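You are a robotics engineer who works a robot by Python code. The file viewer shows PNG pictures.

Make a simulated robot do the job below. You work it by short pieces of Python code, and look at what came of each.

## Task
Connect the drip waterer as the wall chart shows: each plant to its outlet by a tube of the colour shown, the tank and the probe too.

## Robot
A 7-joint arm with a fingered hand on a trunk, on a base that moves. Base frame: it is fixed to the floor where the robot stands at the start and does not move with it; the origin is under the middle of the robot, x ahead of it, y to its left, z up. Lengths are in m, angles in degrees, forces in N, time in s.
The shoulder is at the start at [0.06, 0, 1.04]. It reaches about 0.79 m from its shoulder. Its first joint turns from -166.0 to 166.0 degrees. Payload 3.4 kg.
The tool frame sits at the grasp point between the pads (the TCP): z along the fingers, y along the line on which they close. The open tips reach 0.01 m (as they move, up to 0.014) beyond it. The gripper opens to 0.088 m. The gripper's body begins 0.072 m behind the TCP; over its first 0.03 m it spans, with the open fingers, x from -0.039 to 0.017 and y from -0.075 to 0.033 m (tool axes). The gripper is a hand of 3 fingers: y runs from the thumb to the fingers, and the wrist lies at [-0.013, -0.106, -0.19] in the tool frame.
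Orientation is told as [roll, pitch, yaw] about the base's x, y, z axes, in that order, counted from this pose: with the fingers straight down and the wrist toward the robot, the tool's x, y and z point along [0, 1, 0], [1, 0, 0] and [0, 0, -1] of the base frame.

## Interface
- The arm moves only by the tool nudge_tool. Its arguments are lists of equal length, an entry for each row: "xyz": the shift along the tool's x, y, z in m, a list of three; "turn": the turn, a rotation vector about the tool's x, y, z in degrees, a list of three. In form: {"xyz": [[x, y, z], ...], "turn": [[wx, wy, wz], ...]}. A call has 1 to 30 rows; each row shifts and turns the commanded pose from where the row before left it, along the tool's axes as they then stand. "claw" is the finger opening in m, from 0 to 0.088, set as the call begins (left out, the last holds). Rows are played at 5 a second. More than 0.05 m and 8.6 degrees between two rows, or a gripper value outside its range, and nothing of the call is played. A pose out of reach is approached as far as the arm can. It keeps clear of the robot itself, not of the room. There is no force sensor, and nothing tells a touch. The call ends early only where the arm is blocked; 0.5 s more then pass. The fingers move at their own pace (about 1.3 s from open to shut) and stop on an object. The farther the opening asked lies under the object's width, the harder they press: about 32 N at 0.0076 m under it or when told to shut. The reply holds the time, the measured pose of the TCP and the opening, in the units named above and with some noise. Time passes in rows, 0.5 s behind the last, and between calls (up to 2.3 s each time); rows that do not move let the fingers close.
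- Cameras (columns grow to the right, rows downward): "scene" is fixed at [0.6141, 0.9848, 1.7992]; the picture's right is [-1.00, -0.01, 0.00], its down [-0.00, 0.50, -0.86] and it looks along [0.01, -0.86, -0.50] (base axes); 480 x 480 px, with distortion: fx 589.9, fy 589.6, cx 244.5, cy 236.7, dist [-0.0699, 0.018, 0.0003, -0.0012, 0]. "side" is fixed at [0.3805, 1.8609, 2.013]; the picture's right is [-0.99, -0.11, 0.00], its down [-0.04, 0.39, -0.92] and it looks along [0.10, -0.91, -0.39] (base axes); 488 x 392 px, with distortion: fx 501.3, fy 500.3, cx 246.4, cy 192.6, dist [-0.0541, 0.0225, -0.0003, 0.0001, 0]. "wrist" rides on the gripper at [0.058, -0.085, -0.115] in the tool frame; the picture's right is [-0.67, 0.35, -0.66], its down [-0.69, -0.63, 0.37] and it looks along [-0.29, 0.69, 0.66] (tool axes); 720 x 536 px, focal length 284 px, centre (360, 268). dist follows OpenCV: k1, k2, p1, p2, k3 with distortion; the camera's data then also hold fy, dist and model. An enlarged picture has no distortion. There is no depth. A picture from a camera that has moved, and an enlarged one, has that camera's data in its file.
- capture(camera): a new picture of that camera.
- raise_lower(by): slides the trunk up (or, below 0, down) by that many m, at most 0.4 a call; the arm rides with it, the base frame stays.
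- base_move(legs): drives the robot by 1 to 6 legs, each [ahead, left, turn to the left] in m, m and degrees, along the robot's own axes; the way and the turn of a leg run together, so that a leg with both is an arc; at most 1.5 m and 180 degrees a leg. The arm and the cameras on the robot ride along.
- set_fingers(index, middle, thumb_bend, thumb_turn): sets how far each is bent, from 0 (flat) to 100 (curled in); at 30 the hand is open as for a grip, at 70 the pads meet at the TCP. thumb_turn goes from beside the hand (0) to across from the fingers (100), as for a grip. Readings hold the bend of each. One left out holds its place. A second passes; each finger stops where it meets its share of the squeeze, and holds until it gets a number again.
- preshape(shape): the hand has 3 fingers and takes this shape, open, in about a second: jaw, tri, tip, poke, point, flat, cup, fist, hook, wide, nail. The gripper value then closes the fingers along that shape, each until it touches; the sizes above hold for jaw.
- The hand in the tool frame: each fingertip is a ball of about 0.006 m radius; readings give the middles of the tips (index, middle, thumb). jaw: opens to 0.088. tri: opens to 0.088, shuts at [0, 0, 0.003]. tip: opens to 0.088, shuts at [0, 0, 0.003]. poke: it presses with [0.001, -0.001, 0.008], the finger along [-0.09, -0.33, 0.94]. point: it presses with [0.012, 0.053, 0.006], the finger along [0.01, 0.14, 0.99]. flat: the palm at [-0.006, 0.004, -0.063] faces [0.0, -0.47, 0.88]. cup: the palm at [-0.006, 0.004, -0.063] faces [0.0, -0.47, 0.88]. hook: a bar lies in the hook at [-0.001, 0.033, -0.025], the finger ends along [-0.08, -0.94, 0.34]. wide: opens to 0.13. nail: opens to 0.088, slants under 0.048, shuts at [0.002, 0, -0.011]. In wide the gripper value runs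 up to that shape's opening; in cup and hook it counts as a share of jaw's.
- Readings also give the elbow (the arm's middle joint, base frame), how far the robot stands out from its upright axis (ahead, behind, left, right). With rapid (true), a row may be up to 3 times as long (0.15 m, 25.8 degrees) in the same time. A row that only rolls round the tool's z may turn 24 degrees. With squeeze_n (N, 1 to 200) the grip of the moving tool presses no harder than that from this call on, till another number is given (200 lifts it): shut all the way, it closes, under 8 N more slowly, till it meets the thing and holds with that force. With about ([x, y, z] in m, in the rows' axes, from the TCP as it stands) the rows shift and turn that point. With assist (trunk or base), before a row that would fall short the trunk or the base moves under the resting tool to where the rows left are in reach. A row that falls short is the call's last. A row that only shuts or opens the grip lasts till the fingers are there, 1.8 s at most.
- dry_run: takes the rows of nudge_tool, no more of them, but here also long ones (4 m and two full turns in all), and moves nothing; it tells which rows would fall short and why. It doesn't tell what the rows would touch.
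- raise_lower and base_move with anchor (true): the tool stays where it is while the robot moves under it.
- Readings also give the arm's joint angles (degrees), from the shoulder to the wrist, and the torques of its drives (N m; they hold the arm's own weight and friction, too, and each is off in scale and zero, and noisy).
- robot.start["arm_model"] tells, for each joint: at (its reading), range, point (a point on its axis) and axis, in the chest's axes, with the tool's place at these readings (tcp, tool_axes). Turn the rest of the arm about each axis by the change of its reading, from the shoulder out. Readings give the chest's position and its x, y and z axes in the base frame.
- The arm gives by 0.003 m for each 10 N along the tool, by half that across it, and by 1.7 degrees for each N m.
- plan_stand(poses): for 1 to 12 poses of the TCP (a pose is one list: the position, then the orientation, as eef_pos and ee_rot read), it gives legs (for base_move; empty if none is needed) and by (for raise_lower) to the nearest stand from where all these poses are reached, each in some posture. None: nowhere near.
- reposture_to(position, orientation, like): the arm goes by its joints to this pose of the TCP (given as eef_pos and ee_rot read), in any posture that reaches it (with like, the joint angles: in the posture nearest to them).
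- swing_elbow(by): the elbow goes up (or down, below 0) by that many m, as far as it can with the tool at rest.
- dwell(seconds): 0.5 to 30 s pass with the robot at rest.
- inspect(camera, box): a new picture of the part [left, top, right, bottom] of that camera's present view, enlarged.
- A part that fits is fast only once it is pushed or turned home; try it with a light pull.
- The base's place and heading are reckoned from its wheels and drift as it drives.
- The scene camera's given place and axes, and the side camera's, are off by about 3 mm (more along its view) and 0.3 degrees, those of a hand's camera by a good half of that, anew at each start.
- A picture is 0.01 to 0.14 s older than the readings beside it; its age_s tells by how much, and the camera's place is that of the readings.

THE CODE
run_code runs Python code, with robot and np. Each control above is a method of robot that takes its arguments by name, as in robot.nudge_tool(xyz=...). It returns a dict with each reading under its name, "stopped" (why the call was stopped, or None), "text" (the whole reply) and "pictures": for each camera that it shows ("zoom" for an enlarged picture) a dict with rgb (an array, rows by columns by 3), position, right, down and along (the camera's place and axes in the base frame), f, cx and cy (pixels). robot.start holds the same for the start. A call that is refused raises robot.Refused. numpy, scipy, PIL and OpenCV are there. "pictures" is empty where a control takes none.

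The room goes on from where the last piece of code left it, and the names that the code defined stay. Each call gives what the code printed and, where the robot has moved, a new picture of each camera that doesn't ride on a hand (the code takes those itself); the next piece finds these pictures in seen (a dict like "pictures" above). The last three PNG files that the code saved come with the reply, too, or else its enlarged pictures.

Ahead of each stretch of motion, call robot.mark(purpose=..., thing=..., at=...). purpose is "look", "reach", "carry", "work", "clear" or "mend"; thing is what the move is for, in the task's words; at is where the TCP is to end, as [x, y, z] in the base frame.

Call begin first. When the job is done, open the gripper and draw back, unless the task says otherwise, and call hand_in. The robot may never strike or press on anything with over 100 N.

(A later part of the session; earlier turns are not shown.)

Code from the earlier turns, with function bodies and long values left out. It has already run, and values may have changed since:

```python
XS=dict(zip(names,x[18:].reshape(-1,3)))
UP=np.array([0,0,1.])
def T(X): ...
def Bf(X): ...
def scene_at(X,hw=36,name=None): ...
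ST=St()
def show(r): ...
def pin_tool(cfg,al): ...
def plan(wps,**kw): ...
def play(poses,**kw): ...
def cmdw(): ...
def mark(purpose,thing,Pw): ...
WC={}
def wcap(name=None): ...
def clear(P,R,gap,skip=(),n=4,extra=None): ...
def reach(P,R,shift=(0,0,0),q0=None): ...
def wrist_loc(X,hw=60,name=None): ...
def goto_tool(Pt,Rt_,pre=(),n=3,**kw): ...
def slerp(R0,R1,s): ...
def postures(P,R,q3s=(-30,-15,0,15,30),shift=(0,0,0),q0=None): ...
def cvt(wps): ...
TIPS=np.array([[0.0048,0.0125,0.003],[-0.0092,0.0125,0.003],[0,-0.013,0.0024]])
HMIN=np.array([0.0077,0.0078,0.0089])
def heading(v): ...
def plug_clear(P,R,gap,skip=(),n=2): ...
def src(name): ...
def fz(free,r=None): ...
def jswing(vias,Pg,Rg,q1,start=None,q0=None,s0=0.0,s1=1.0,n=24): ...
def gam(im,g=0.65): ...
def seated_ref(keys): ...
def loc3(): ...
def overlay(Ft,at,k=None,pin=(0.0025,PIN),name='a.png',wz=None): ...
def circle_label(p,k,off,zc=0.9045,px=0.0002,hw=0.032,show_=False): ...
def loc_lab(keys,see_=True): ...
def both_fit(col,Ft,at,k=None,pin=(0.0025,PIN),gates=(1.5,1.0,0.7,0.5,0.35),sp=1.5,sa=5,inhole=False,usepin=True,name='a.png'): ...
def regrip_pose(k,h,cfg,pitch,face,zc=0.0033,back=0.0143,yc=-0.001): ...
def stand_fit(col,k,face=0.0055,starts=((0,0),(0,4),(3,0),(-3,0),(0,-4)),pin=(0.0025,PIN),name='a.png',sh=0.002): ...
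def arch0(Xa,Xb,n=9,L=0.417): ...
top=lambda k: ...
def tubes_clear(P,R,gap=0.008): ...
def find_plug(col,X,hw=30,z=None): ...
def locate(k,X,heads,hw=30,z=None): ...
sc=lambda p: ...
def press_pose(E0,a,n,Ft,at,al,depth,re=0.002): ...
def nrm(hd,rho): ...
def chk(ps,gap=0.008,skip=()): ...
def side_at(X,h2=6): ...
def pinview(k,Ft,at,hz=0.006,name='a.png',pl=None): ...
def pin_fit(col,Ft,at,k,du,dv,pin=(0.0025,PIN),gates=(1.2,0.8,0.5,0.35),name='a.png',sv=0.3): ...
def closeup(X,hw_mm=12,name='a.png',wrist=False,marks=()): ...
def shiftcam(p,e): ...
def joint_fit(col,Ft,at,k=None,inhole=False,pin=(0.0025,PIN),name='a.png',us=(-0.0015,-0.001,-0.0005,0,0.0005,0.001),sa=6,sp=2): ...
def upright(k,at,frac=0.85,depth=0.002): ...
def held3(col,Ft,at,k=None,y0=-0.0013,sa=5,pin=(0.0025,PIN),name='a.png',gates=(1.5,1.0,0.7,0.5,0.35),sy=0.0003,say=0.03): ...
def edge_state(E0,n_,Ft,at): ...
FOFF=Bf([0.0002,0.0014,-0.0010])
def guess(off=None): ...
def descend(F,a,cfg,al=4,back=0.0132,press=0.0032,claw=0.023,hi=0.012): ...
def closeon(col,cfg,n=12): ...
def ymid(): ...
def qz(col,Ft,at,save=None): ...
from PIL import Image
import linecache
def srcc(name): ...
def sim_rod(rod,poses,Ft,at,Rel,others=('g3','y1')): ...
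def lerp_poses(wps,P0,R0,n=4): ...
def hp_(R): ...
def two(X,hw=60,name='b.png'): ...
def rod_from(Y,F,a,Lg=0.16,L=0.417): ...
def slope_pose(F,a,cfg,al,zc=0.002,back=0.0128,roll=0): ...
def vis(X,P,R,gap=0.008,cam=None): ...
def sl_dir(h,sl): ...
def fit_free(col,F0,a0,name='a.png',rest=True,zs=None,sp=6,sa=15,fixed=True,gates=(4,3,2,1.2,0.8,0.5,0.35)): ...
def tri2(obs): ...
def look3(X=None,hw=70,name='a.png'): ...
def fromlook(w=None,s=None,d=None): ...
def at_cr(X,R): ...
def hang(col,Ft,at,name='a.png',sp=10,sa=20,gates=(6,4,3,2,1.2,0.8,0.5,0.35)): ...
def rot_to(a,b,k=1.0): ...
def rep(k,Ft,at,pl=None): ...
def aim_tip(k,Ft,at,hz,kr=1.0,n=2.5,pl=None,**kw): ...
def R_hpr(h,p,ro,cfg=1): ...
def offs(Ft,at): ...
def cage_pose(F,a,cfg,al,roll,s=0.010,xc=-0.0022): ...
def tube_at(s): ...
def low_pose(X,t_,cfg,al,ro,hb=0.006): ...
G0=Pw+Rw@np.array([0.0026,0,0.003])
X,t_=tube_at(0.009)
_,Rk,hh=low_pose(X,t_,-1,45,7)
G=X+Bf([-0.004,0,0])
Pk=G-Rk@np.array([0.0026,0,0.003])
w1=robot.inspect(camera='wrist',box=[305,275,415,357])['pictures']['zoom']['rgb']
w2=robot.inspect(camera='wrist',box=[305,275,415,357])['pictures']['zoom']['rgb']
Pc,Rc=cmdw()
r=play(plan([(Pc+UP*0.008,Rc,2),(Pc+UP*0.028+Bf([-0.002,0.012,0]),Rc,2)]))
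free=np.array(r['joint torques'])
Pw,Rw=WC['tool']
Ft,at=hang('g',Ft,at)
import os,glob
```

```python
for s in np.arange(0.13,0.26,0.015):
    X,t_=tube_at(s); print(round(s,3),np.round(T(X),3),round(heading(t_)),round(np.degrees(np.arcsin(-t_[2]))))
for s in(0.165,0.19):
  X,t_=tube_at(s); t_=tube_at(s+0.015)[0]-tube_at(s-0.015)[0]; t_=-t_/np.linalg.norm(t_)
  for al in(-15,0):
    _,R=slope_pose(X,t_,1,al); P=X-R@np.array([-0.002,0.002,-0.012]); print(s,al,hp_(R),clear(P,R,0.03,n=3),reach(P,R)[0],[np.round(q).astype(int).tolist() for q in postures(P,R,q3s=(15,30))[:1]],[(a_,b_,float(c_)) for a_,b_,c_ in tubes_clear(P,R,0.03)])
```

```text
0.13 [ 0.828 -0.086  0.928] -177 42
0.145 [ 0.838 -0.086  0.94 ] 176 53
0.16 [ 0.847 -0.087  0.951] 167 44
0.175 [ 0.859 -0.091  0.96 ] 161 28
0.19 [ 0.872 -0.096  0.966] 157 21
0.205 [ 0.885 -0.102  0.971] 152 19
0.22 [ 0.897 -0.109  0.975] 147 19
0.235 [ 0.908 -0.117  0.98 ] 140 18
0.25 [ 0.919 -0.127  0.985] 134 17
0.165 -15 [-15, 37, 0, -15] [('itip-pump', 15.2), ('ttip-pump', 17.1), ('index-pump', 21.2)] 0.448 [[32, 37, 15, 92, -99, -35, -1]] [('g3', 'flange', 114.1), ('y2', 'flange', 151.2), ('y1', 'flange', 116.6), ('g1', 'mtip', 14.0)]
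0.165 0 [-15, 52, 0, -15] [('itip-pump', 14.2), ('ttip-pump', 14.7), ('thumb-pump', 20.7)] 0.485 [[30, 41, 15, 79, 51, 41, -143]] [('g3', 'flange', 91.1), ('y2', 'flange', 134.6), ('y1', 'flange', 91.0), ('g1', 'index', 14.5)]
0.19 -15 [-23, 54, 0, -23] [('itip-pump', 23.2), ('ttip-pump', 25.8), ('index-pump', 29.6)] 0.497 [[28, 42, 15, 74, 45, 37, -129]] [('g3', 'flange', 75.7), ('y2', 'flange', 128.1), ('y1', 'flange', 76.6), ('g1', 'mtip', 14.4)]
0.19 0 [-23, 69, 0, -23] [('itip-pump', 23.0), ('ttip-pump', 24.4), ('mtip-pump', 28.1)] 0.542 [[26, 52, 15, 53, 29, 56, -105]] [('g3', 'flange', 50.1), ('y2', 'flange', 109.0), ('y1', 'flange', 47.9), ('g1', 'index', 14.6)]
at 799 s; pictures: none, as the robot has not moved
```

```python
for n in ['slope_pose','cage_pose','low_pose','tube_at','jswing','plan','cvt','play','chk','clear','two','look3','fit_free','hang','aim_tip','rep','pick_pose','ins_pose','R_ins','regrip_pose','push','shut','goto_tool','mark','cmdw','fz','postures','reach','R_hpr','hp_']:
    try: print(src(n))
    except Exception as e: print(n,'ERR',e)
```

```text
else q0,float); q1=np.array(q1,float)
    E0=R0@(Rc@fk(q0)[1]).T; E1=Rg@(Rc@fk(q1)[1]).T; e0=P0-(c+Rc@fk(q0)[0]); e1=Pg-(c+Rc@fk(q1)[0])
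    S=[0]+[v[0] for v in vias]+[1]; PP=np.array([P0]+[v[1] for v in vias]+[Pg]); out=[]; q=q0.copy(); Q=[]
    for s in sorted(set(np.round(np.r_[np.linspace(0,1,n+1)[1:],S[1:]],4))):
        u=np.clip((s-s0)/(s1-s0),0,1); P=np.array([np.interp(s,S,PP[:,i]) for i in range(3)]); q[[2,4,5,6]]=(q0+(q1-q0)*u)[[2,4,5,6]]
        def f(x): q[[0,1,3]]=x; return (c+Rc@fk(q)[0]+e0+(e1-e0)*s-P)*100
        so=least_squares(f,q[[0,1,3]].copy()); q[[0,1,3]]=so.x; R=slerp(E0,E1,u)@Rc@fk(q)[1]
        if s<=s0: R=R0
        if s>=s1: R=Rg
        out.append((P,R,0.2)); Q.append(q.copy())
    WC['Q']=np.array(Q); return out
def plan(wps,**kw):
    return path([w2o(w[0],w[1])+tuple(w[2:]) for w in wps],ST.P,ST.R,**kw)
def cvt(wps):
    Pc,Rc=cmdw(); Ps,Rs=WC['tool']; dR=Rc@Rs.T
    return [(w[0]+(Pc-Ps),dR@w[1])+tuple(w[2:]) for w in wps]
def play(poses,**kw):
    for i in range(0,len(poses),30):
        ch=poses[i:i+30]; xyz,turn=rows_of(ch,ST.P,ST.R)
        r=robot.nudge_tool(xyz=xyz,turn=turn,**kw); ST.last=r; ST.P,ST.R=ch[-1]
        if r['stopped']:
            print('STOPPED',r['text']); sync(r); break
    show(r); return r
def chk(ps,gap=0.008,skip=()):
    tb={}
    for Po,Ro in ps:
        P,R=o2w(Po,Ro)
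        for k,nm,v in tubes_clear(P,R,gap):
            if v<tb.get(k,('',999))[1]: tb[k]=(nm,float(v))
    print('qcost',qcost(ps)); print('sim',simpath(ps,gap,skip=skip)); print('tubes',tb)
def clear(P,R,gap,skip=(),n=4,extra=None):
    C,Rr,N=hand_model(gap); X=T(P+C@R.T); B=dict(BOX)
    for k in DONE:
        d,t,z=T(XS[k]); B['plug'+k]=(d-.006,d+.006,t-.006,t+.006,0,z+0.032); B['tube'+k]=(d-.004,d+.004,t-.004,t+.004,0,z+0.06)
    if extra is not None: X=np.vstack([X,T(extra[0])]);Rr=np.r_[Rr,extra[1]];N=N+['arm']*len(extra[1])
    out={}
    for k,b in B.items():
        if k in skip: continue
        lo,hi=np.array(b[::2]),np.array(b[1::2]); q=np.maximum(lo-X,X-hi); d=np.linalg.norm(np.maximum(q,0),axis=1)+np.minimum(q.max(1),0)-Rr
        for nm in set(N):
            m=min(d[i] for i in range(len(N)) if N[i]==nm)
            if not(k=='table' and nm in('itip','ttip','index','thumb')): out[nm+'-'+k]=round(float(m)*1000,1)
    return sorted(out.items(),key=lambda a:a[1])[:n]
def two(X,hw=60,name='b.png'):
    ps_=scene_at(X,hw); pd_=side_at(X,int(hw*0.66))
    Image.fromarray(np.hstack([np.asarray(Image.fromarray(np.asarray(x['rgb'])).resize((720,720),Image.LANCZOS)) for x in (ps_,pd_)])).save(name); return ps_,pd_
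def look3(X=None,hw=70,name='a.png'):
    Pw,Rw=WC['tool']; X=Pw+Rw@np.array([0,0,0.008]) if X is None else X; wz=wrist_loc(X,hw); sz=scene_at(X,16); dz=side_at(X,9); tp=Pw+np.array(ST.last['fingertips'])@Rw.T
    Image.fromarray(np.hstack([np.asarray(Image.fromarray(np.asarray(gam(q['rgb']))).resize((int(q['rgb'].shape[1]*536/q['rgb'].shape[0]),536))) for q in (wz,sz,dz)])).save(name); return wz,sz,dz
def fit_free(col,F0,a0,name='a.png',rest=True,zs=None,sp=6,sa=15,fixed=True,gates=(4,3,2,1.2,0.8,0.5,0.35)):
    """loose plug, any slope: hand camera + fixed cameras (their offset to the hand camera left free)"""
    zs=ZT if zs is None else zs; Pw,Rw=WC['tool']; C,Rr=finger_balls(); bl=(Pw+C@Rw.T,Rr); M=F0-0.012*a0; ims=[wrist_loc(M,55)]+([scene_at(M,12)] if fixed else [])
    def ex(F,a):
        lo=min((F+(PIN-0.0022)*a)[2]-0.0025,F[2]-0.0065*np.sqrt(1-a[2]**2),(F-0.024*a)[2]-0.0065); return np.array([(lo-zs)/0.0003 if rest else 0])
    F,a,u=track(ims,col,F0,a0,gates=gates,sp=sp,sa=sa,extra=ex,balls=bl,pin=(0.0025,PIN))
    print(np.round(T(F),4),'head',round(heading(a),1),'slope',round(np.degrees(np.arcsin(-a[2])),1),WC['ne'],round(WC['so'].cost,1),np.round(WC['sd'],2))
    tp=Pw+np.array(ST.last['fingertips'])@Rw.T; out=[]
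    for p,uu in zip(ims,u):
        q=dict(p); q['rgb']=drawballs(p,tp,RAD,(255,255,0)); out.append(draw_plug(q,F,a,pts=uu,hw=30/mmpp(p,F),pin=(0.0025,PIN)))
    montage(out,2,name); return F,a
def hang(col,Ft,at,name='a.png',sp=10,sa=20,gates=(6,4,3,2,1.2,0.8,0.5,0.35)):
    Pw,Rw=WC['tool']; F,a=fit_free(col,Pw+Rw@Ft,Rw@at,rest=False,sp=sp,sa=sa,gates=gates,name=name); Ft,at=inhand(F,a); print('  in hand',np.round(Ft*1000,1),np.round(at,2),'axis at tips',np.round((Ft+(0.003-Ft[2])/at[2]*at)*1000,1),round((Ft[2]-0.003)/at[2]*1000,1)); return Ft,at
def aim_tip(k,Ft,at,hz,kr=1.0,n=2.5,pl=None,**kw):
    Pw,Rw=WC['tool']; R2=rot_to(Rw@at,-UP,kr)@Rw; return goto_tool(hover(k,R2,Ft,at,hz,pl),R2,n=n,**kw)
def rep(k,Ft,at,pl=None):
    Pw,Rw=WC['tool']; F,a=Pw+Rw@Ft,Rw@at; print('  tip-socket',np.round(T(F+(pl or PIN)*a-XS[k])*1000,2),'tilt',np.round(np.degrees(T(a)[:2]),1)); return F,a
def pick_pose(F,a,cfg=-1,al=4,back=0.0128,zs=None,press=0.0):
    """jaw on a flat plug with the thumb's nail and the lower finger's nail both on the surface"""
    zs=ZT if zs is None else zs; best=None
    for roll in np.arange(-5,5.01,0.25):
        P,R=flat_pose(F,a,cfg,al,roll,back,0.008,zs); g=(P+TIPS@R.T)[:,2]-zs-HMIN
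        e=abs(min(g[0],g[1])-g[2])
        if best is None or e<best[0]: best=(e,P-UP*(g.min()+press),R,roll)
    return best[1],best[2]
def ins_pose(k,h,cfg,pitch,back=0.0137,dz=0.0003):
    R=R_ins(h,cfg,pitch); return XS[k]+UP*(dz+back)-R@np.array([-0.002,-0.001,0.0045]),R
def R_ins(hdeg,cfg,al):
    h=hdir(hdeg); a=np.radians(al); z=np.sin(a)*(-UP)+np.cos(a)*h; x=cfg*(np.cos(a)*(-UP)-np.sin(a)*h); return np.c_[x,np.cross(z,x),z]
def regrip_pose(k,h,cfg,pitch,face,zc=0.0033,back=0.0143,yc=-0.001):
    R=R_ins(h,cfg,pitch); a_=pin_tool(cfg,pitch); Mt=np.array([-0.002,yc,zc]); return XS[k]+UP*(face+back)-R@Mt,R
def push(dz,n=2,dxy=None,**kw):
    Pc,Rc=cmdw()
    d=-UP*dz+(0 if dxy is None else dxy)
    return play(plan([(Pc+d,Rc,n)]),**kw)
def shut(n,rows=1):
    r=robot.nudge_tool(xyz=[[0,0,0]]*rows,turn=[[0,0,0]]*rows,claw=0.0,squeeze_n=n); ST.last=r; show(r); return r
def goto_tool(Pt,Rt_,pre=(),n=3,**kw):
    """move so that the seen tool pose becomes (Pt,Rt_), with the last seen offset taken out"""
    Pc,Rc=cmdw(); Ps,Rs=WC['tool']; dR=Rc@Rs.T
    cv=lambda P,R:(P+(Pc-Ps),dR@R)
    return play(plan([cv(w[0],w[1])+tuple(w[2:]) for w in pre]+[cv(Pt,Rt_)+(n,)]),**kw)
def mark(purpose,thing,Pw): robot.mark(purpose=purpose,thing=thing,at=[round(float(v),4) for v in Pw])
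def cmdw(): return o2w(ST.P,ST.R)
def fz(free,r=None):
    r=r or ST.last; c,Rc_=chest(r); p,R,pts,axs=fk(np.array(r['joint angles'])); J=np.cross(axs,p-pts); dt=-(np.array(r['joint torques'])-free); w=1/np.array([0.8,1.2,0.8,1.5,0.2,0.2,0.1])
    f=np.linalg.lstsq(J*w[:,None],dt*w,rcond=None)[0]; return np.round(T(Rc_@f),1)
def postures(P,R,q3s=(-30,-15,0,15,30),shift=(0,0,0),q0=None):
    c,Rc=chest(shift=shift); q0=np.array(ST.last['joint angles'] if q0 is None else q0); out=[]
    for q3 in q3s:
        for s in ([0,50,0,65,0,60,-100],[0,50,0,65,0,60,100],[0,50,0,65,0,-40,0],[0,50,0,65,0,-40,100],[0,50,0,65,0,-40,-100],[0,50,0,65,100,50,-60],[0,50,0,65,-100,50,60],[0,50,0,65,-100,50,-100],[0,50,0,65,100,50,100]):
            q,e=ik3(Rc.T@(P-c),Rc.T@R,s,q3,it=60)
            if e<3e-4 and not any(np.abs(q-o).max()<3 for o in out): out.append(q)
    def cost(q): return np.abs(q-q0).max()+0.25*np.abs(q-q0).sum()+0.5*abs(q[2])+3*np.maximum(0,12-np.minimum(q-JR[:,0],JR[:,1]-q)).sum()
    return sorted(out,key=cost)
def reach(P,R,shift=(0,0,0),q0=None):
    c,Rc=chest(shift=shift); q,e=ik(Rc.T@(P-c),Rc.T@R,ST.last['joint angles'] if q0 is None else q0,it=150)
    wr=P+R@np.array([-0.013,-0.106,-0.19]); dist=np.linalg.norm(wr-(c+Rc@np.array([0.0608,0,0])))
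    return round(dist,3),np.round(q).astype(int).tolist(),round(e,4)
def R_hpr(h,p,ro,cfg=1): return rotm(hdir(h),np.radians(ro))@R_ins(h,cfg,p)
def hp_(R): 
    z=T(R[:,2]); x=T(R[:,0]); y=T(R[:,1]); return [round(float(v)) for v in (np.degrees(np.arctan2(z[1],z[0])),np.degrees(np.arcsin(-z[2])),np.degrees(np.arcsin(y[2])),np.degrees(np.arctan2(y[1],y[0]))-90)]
at 799 s; pictures: none, as the robot has not moved
```

```python
for n in ['slope_pose','cage_pose','low_pose','tube_at','jswing','flat_pose','hand_model','finger_balls','show','sync','path','hover','simpath','qcost','tubes_clear','press_pose','descend','closeon','wrist_loc','scene_at','side_at']:
    try: print(src(n))
    except Exception as e: print(n,'ERR',e)
```

```text
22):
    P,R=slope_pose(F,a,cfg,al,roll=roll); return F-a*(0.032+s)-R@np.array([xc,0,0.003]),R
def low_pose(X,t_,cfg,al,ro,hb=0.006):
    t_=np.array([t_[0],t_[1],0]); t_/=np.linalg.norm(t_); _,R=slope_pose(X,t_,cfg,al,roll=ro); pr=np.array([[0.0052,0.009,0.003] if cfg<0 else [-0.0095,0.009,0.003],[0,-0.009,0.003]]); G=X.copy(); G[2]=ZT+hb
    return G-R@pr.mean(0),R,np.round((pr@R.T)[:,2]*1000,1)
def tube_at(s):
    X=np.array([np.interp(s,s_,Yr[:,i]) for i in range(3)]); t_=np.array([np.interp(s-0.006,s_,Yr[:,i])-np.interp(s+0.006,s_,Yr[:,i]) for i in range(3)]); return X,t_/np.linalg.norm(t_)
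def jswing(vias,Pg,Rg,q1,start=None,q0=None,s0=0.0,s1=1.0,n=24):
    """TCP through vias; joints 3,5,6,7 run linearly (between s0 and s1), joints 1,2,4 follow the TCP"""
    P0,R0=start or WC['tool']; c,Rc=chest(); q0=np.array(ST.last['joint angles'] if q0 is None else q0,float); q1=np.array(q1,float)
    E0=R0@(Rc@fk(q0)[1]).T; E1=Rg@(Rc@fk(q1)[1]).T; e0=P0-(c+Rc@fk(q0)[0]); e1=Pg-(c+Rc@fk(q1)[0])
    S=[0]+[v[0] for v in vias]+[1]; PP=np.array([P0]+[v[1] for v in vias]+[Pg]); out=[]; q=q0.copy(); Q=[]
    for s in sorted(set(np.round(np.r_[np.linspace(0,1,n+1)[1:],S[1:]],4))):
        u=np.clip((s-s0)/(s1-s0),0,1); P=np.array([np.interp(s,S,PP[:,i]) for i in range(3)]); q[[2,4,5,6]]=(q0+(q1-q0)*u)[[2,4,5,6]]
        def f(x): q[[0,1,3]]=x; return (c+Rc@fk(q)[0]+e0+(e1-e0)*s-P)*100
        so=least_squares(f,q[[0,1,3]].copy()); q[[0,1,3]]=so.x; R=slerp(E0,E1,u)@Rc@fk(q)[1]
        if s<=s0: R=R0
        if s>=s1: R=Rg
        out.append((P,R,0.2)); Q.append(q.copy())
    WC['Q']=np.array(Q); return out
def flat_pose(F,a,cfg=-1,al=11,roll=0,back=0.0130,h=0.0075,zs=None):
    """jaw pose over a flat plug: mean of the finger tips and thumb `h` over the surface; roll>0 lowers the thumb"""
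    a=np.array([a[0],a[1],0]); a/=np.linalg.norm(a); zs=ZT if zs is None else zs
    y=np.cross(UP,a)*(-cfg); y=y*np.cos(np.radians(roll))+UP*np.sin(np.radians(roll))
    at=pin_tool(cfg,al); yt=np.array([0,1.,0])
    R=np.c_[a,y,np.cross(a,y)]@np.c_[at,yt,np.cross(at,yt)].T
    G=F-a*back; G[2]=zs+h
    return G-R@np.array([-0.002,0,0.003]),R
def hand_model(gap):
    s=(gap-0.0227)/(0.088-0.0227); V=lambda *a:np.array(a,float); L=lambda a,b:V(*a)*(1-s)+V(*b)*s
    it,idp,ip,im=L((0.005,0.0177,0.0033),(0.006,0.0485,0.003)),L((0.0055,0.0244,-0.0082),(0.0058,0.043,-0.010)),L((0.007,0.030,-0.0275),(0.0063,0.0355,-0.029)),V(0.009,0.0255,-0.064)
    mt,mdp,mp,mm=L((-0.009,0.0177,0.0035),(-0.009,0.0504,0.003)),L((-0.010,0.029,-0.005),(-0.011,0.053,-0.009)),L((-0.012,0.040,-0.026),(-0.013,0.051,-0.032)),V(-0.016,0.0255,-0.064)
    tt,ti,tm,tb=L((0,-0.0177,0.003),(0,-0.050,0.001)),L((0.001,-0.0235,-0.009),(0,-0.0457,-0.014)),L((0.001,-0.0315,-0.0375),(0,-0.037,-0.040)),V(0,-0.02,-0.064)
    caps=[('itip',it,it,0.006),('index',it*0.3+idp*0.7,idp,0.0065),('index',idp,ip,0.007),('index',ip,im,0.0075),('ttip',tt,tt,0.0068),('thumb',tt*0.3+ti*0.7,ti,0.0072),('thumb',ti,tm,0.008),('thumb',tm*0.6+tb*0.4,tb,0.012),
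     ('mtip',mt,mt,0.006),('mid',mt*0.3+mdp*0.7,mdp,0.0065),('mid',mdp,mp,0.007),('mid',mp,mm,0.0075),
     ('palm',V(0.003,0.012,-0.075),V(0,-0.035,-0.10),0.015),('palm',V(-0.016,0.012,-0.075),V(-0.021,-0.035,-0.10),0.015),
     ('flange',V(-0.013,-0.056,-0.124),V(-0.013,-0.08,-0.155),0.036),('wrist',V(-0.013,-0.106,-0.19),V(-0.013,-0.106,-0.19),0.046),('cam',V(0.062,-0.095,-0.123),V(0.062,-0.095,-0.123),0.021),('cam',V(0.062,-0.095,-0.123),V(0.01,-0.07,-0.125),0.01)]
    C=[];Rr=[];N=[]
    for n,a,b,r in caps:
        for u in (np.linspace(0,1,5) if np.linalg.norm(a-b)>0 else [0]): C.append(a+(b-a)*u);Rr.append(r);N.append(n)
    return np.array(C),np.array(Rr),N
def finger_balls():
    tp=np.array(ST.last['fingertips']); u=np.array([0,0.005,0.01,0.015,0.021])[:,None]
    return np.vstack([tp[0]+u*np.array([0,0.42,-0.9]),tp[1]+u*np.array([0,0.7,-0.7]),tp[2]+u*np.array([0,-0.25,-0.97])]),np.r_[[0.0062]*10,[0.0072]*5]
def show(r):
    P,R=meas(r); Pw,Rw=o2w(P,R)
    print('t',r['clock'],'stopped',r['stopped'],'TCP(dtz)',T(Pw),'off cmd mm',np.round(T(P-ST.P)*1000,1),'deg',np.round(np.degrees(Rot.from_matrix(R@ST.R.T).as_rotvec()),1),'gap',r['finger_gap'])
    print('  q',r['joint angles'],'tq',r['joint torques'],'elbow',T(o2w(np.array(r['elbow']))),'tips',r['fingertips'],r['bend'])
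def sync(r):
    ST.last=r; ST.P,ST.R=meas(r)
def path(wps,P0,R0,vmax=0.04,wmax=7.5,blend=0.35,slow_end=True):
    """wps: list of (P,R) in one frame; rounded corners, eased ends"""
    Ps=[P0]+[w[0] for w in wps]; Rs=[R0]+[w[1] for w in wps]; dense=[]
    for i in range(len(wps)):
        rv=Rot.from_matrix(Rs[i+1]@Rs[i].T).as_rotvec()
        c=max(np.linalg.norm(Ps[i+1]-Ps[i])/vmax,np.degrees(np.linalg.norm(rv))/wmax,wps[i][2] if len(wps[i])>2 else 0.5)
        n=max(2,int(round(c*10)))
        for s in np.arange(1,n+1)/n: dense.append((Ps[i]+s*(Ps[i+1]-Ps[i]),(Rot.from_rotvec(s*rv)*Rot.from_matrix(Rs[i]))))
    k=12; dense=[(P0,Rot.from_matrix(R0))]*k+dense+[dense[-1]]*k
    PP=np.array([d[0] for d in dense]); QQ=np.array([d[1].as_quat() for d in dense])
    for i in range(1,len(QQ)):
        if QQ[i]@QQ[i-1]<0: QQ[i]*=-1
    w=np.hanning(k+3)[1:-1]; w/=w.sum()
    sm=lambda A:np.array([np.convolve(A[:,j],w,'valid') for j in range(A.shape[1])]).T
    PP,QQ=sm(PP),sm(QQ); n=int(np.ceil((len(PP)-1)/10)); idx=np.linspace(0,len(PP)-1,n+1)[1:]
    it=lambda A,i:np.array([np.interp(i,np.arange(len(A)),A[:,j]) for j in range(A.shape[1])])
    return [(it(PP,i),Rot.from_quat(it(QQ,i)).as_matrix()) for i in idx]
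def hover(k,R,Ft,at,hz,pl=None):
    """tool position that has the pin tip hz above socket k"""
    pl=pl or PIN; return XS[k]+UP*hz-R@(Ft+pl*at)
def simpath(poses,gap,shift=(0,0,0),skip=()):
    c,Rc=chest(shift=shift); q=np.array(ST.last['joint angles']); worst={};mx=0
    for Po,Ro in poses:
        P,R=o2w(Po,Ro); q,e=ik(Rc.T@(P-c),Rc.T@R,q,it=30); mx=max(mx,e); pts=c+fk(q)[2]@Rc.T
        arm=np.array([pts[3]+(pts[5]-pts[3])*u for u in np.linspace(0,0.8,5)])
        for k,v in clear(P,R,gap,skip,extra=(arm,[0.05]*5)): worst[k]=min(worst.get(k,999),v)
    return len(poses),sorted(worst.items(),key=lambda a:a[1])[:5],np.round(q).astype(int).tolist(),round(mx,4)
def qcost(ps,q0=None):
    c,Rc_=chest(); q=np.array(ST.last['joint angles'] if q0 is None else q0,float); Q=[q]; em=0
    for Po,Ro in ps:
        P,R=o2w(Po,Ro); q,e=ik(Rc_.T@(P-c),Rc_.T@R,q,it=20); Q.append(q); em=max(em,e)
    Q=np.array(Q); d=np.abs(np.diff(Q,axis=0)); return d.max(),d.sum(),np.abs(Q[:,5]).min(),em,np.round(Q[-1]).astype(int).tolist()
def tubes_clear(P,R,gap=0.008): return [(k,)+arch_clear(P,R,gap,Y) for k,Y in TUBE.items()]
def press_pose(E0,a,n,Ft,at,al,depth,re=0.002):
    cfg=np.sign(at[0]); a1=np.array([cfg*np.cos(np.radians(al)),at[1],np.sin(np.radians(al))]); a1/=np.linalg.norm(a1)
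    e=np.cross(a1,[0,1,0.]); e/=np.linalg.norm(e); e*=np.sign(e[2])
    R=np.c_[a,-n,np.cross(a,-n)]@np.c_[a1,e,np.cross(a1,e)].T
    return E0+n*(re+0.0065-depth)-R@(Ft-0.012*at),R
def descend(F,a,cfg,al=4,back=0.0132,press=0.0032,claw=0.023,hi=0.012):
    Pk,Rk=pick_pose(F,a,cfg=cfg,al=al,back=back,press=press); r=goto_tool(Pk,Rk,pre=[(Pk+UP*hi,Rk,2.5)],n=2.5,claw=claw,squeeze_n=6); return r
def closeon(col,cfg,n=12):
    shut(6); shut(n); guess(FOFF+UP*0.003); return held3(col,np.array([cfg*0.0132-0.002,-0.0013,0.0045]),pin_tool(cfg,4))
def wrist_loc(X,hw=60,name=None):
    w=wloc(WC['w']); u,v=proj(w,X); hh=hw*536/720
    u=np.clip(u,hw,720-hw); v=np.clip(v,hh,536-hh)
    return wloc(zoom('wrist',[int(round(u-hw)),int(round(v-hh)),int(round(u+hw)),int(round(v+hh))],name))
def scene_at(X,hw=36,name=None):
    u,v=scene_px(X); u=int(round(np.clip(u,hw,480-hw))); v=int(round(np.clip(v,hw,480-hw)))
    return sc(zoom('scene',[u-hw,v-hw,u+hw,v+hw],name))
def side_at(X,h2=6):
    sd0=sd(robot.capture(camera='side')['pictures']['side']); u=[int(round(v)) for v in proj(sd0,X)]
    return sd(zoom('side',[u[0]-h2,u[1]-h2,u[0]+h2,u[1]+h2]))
at 799 s; pictures: none, as the robot has not moved
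```

```python
p=robot.inspect(camera='scene',box=[0,100,480,400])['pictures']['zoom']
Image.fromarray(np.asarray(p['rgb'])).save('a.png'); print(p['rgb'].shape)
two(Bf([.80,-.13,.92]),60)
print(ST.last['text'])
```

```text
(480, 480, 3)
clock: 798.9
eef_pos: [0.6919, -0.3631, 0.9163]
ee_rot: [-45.3, -7.0, -11.0]
finger_gap: 0.0061
shape: jaw
bend: [70.0, 68.0, 67.0, 100.0]
fingertips: [[0.0052, 0.0071, 0.003], [-0.0091, 0.0095, 0.0036], [-0.0007, -0.0049, 0.0012]]
joint angles: [27.6, 28.9, 25.0, 113.4, 56.9, -37.9, -100.6]
joint torques: [0.24, -8.9, 1.35, -5.34, -0.26, -0.51, 0.1]
elbow: [0.3712, -0.1726, 1.2555]
joints allow a turn about the tool's z of: [160.0, -20.0]
trunk travel left (down, up): [-0.517, 0.073]
robot x, y, heading: [0.1954, -0.0577, -17.1]
stands out: [0.605, 0.27, 0.278, 0.256]
chest position: [0.1939, -0.0567, 1.0424]
chest axes: [[0.9566, -0.2915, 0.0002], [0.2915, 0.9566, -0.0004], [-0.0001, 0.0004, 1.0]]
at 799 s; pictures: a.png, b.png
```

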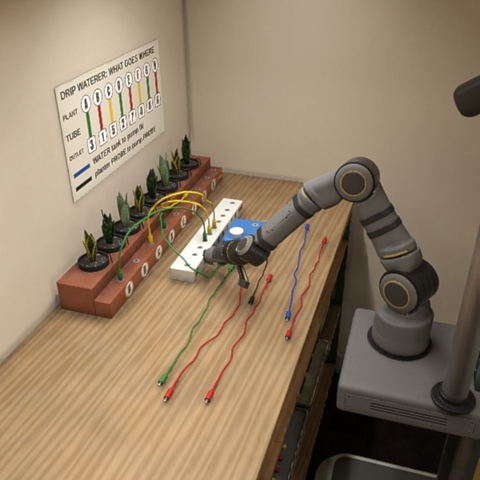

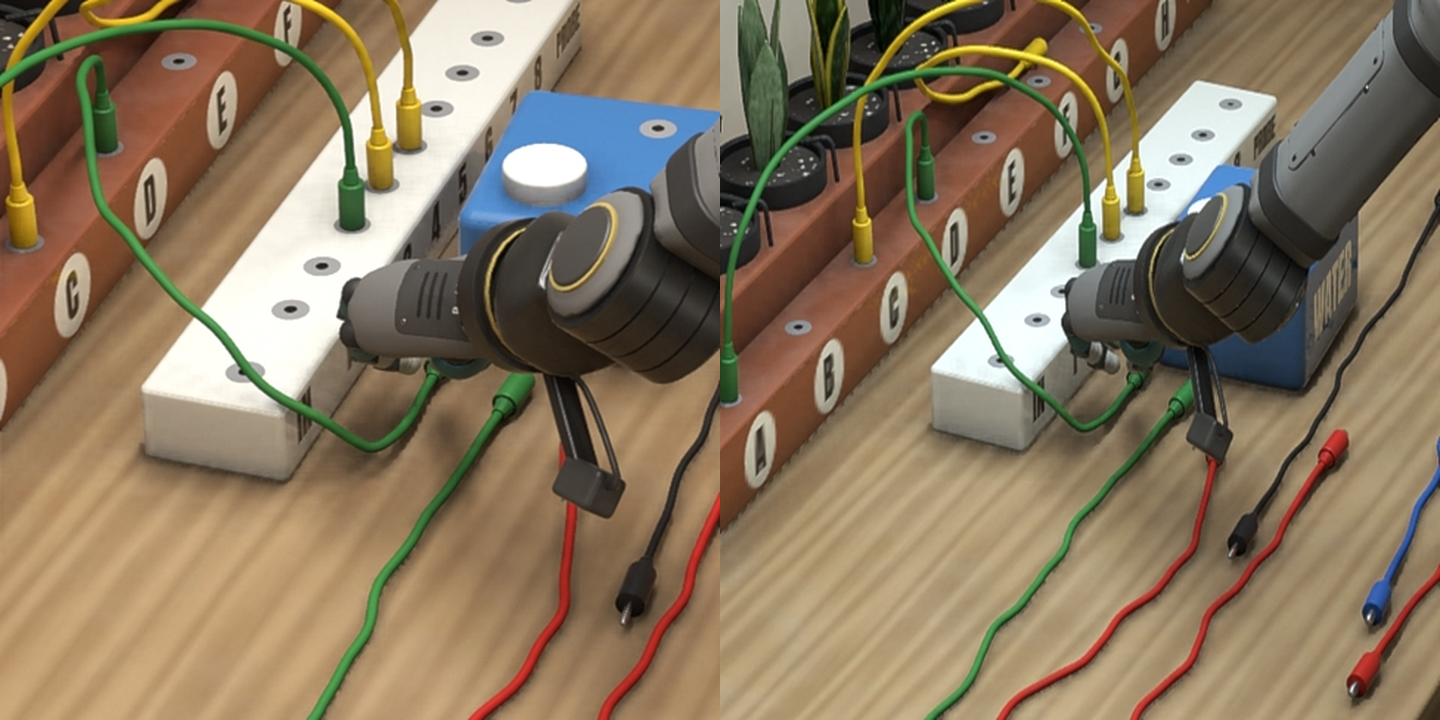

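```python
print(src('slope_pose')); print(src('cage_pose')); print(src('tubefit')[:1500]); print(src('guess')); print(src('wcap'));print(src('locate'))
X,t_=tube_at(0.19); print(T(X),T(t_))
for al in (-15,0):
    _,R=slope_pose(X,t_,1,al); P=X-R@np.array([-0.002,0.002,-0.012]); print(al,T(P),hp_(R),reach(P,R),[np.round(q).tolist() for q in postures(P,R)[:2]],clear(P,R,0.03),tubes_clear(P,R,0.03))
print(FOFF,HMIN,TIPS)
```

```text
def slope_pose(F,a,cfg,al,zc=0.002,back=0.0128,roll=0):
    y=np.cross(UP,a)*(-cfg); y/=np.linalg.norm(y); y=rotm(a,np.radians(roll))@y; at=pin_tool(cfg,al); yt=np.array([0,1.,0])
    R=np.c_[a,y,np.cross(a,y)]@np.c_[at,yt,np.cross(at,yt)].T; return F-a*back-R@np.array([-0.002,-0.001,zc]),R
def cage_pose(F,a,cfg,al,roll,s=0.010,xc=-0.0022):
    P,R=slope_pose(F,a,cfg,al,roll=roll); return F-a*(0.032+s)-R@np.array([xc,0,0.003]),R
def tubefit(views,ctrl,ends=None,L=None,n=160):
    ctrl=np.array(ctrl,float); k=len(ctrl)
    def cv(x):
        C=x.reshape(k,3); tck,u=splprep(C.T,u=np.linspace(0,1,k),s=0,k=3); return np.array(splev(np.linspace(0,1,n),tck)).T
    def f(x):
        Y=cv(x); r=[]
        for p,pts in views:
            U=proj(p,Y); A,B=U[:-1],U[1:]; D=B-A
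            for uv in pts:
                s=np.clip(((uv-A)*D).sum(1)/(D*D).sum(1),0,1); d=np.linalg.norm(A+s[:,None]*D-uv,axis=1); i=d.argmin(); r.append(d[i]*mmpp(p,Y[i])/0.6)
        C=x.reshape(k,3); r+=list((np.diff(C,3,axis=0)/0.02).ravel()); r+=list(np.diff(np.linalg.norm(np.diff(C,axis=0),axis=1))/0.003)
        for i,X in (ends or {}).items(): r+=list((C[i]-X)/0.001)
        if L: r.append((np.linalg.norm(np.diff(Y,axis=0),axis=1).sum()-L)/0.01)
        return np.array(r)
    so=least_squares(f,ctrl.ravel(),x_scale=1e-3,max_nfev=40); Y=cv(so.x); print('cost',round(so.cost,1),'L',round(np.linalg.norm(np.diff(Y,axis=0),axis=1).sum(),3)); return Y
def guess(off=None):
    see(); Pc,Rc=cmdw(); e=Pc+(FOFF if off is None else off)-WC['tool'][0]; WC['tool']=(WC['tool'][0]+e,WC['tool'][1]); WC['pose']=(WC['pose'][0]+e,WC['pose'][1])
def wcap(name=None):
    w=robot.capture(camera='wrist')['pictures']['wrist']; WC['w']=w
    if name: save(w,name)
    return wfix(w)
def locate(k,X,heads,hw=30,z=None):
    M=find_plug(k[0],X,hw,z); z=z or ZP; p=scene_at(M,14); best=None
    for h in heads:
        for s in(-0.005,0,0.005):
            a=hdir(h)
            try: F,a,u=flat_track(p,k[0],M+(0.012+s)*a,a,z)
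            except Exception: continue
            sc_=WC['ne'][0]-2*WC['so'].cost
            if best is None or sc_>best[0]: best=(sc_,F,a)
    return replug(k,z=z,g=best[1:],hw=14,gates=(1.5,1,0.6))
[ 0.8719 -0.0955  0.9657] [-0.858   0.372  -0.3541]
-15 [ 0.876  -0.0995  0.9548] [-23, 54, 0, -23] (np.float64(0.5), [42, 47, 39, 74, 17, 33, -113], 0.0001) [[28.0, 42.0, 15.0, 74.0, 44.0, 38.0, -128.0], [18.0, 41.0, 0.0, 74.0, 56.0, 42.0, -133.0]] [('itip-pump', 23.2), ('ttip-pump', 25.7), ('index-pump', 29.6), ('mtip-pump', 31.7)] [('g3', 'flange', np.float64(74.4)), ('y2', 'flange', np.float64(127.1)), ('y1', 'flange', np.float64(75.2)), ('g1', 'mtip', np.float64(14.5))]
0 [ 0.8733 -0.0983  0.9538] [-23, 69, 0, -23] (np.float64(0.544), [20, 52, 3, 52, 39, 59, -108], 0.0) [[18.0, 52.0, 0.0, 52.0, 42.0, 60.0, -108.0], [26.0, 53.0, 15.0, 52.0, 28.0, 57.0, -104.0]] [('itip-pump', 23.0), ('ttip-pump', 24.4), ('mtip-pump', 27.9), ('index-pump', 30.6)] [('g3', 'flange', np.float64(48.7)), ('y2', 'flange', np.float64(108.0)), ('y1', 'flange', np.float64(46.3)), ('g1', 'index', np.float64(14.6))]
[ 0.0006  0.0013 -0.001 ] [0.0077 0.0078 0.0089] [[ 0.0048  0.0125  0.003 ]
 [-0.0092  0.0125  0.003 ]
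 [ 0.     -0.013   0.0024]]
at 799 s; pictures: none, as the robot has not moved
```

```python
X,t_=tube_at(0.19); _,Rh=slope_pose(X,t_,1,-15); Ph=X-Rh@np.array([-0.002,0.002,-0.012])
guess()
Pa=Ph-Rh[:,2]*0.035
wp=jswing([(0.3,Bf([.785,-.135,.975]))],Pa,Rh,[28,42,15,74,44,38,-128],s0=0.1)+[(Ph,Rh,3)]
ps=plan(cvt(wp)); chk(ps,0.03)
mark('mend','green tube from D',Ph)
r=play(ps,claw=0.03,squeeze_n=6); guess()
wcap('c.png'); w=wrist_loc(X,110,'a.png'); two(X,30)
```

```text
loc [] cost 0 tool-reading mm [-0.9 -0.6  0.5] tool-cmd [0.3 1.6 0.4] sd [1. 1. 1.] rot [0. 0. 0.]
qcost (np.float64(10.103534155314001), np.float64(241.0093302065897), np.float64(4.134398256165986), 8.73738897645062e-05, [25, 42, 10, 73, 47, 40, -129])
sim (14, [('itip-pump', 16.0), ('index-pump', 16.8), ('mtip-pump', 21.6), ('mid-pump', 22.1), ('ttip-pump', 26.7)], [25, 42, 10, 73, 47, 40, -129], 0.0001)
tubes {'g3': ('flange', 73.4), 'y2': ('flange', 125.5), 'y1': ('flange', 73.2), 'g1': ('itip', 8.9)}
t 802.2 stopped None TCP(dtz) [ 0.876  -0.0993  0.9567] off cmd mm [0.2 1.6 0.9] deg [-0.1  0.1 -0.1] gap 0.0299
  q [17.4, 41.8, -1.0, 72.5, 56.5, 42.8, -132.8] tq [0.52, -10.95, 0.71, -7.33, 0.3, 0.01, 0.02] elbow [ 0.461  -0.0631  1.2137] tips [[0.0047, 0.0209, 0.0042], [-0.0088, 0.0203, 0.0032], [0.0003, -0.0218, 0.0016]] [56.0, 56.0, 56.0, 100.0]
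loc ['IN', '1'] cost 1.6 tool-reading mm [-0.6  1.7 -0.5] tool-cmd [-0.4  3.3  0.4] sd [0.35 0.2  0.32] rot [ 0.07 -0.02 -0.05]
at 802 s; pictures: scene, side, c.png, a.png, b.png
```

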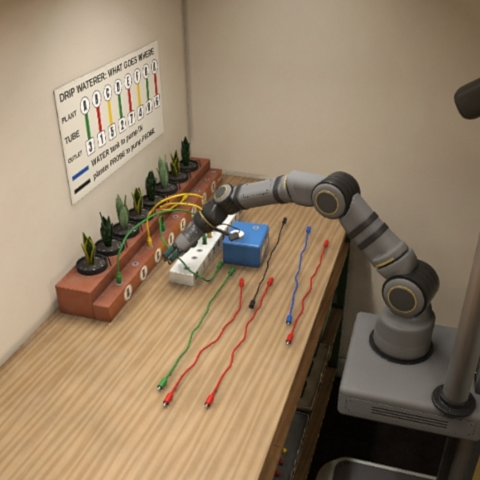

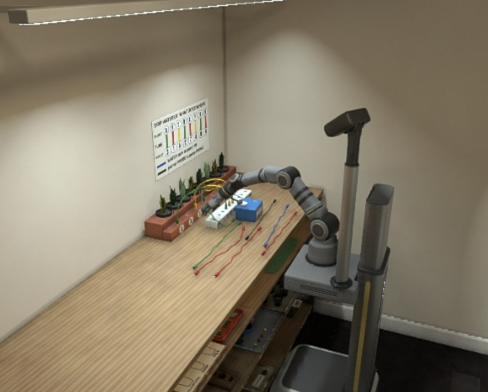

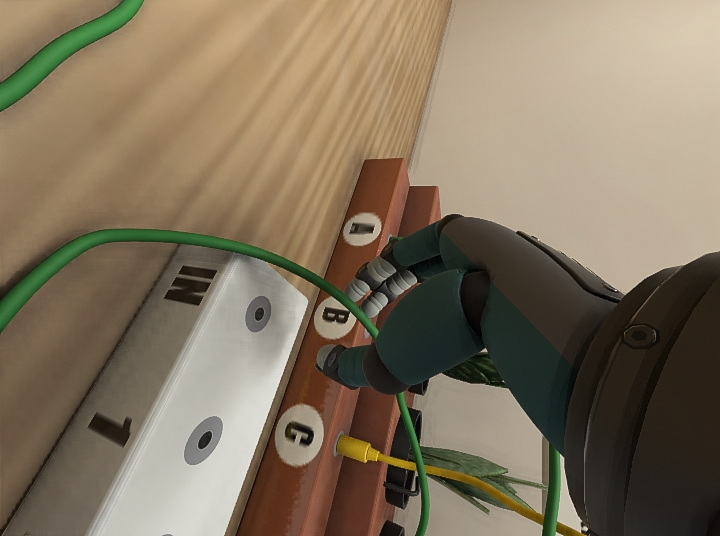

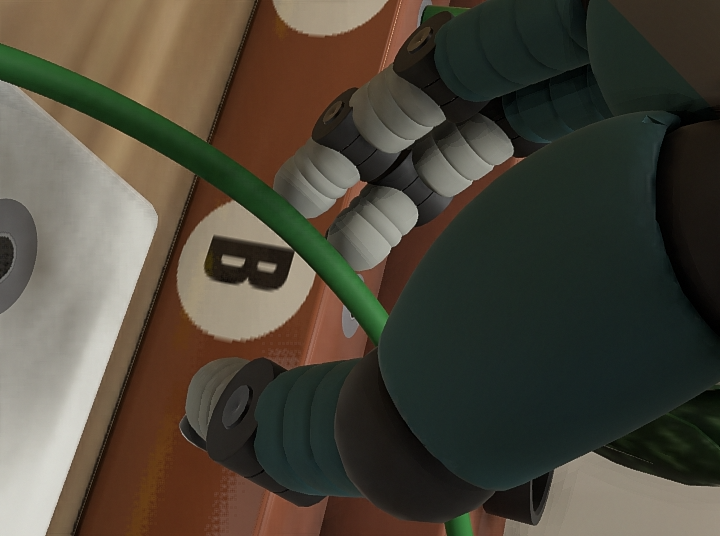

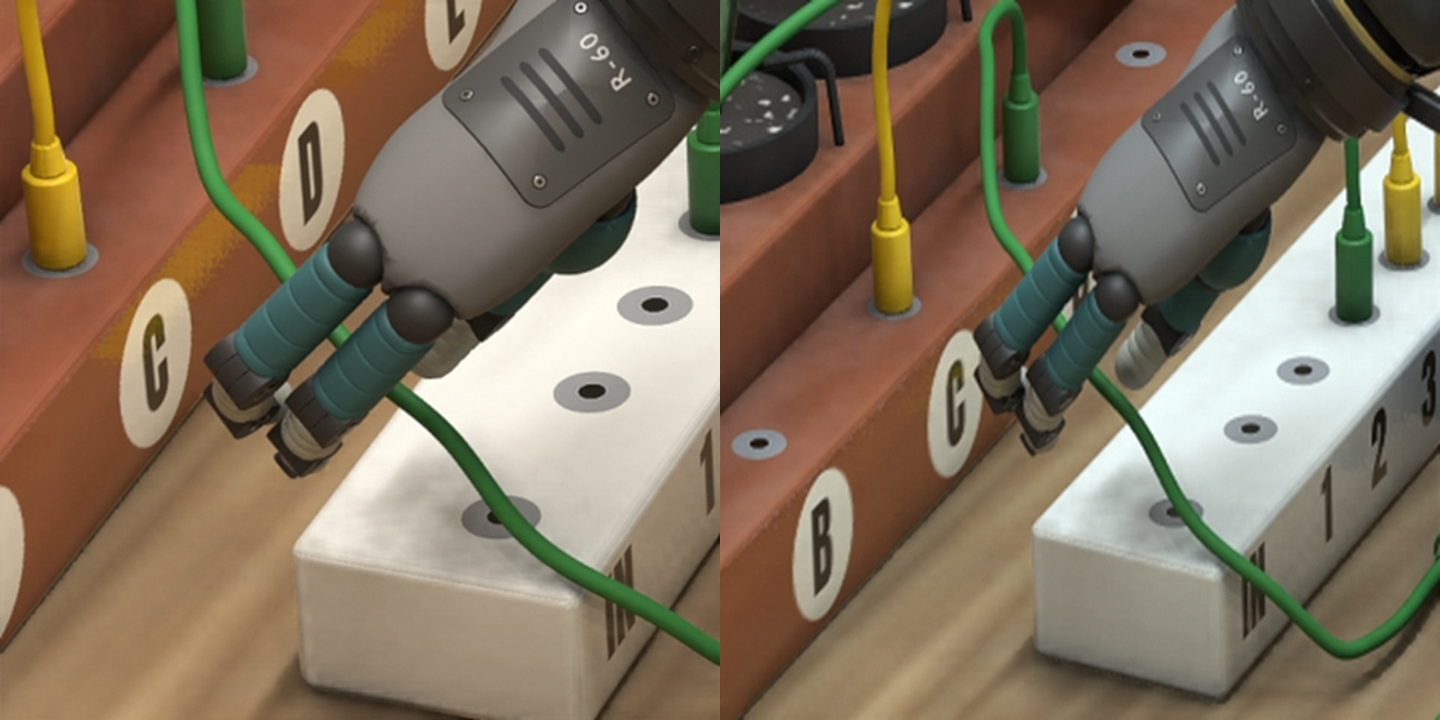

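```python
ims=[]
def snap(hw=110):
    guess(); Pw,Rw=WC['tool']; X=Pw+Rw@np.array([0,0.005,-0.025]); a=wrist_loc(X,hw); b=scene_at(X,24); c=side_at(X,14)
    return np.hstack([np.asarray(Image.fromarray(np.asarray(gam(q['rgb']))).resize((int(q['rgb'].shape[1]*536/q['rgb'].shape[0]),536))) for q in (a,b,c)])
r=robot.set_fingers(index=100,middle=100,thumb_bend=35); ST.last=r; show(r)
r=robot.dwell(seconds=0.5); ST.last=r; show(r)
Image.fromarray(snap()).save('a.png')
```

```text
t 803.5 stopped None TCP(dtz) [ 0.8762 -0.0991  0.9563] off cmd mm [0.4 1.8 0.5] deg [-0.1  0.1 -0.2] gap 0.0309
  q [17.4, 41.8, -1.0, 72.6, 56.5, 42.7, -132.8] tq [0.13, -11.28, 0.61, -6.77, 0.25, 0.02, 0.06] elbow [ 0.461  -0.0631  1.2137] tips [[0.0049, 0.0043, 0.0007], [-0.0081, 0.0058, -0.0029], [-0.0027, -0.0397, 0.0033]] [72.0, 72.0, 35.0, 100.0]
t 804.1 stopped None TCP(dtz) [ 0.8762 -0.0991  0.9563] off cmd mm [0.4 1.8 0.5] deg [-0.1  0.1 -0.2] gap 0.0283
  q [17.4, 41.8, -1.0, 72.6, 56.5, 42.7, -132.8] tq [0.33, -11.22, 0.68, -6.95, 0.25, 0.03, 0.05] elbow [ 0.461  -0.0631  1.2137] tips [[0.0041, -0.0026, -0.0037], [-0.0088, -0.0015, -0.0073], [-0.0044, -0.044, 0.0013]] [75.0, 76.0, 35.0, 100.0]
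loc ['IN', '1'] cost 1.2 tool-reading mm [-0.1  1.2 -0.7] tool-cmd [ 0.3  3.  -0.2] sd [0.35 0.2  0.32] rot [ 0.07 -0.03 -0.04]
at 805 s; pictures: scene, side, a.png
```

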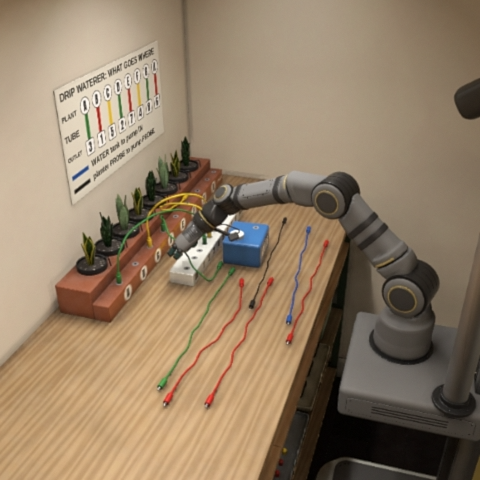

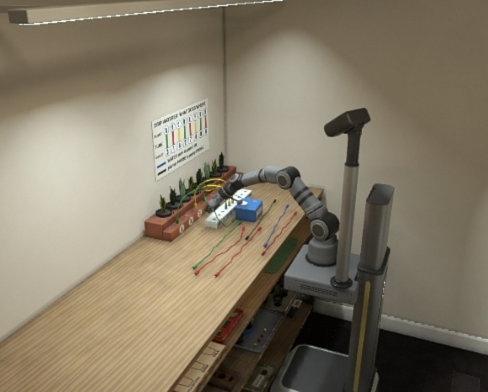

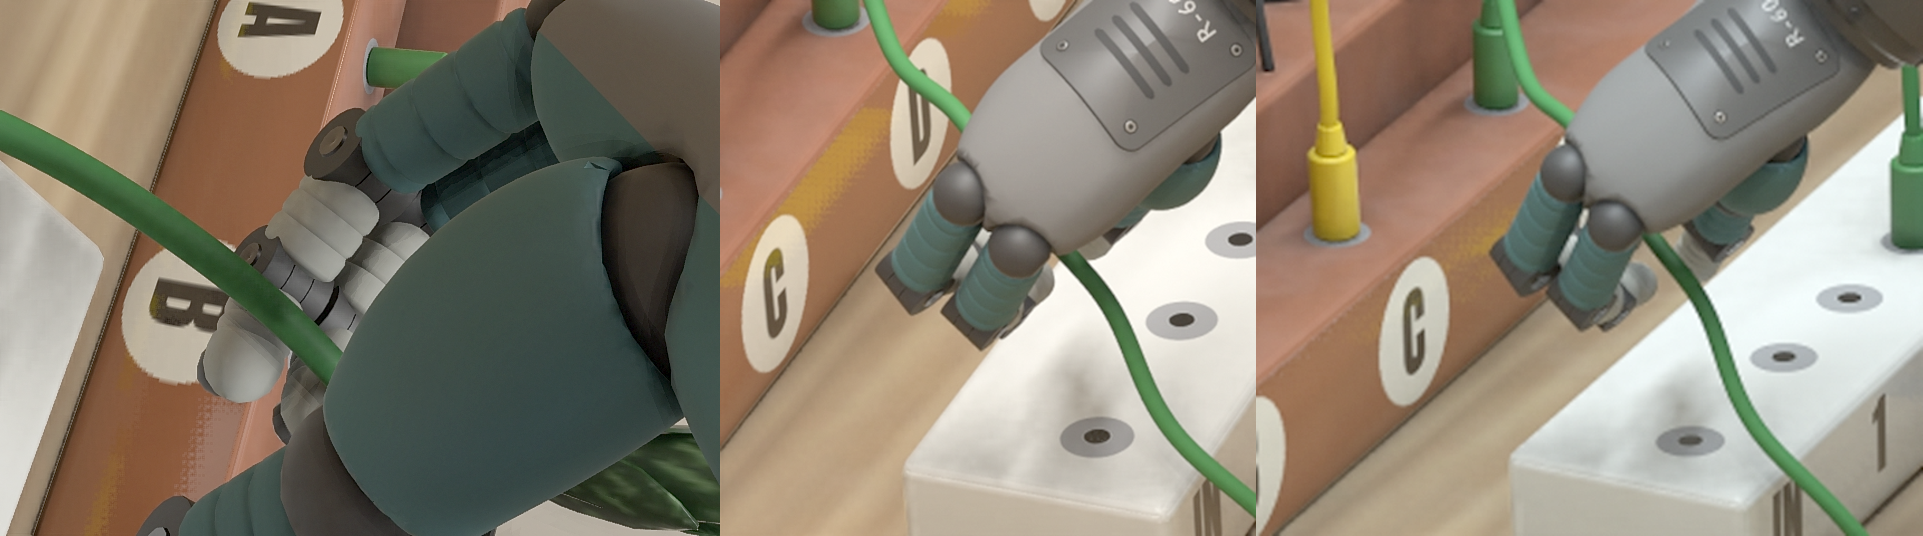

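```python
for i in range(6):
    r=robot.dwell(seconds=0.7); ST.last=r; print(r['clock'],r['fingertips'],r['bend'])
    if min(r['bend'][:2])>=98: break
Image.fromarray(snap()).save('a.png')
```

```text
806.2 [[0.0033, -0.0133, -0.014], [-0.0082, -0.0164, -0.0255], [-0.0027, -0.0449, 0.0021]] [81.0, 87.0, 35.0, 100.0]
806.9 [[0.0039, -0.0139, -0.0157], [-0.0075, -0.017, -0.03], [-0.0027, -0.0449, 0.0021]] [83.0, 89.0, 34.0, 100.0]
807.6 [[0.0032, -0.0141, -0.0181], [-0.0087, -0.0167, -0.0306], [-0.0027, -0.0449, 0.0021]] [84.0, 90.0, 34.0, 100.0]
808.3 [[0.0038, -0.0151, -0.0213], [-0.0082, -0.016, -0.0339], [-0.0027, -0.0449, 0.0021]] [85.0, 91.0, 34.0, 100.0]
809.0 [[0.003, -0.0153, -0.024], [-0.0072, -0.0142, -0.036], [-0.0027, -0.0449, 0.0021]] [86.0, 92.0, 34.0, 100.0]
809.7 [[0.0034, -0.0145, -0.0268], [-0.0084, -0.014, -0.0378], [-0.0027, -0.0449, 0.0021]] [88.0, 93.0, 34.0, 100.0]
loc ['IN', '1'] cost 1.2 tool-reading mm [ 0.   1.3 -0.7] tool-cmd [ 0.4  2.9 -0.3] sd [0.35 0.2  0.32] rot [ 0.06 -0.03 -0.04]
at 810 s; pictures: scene, side, a.png
```

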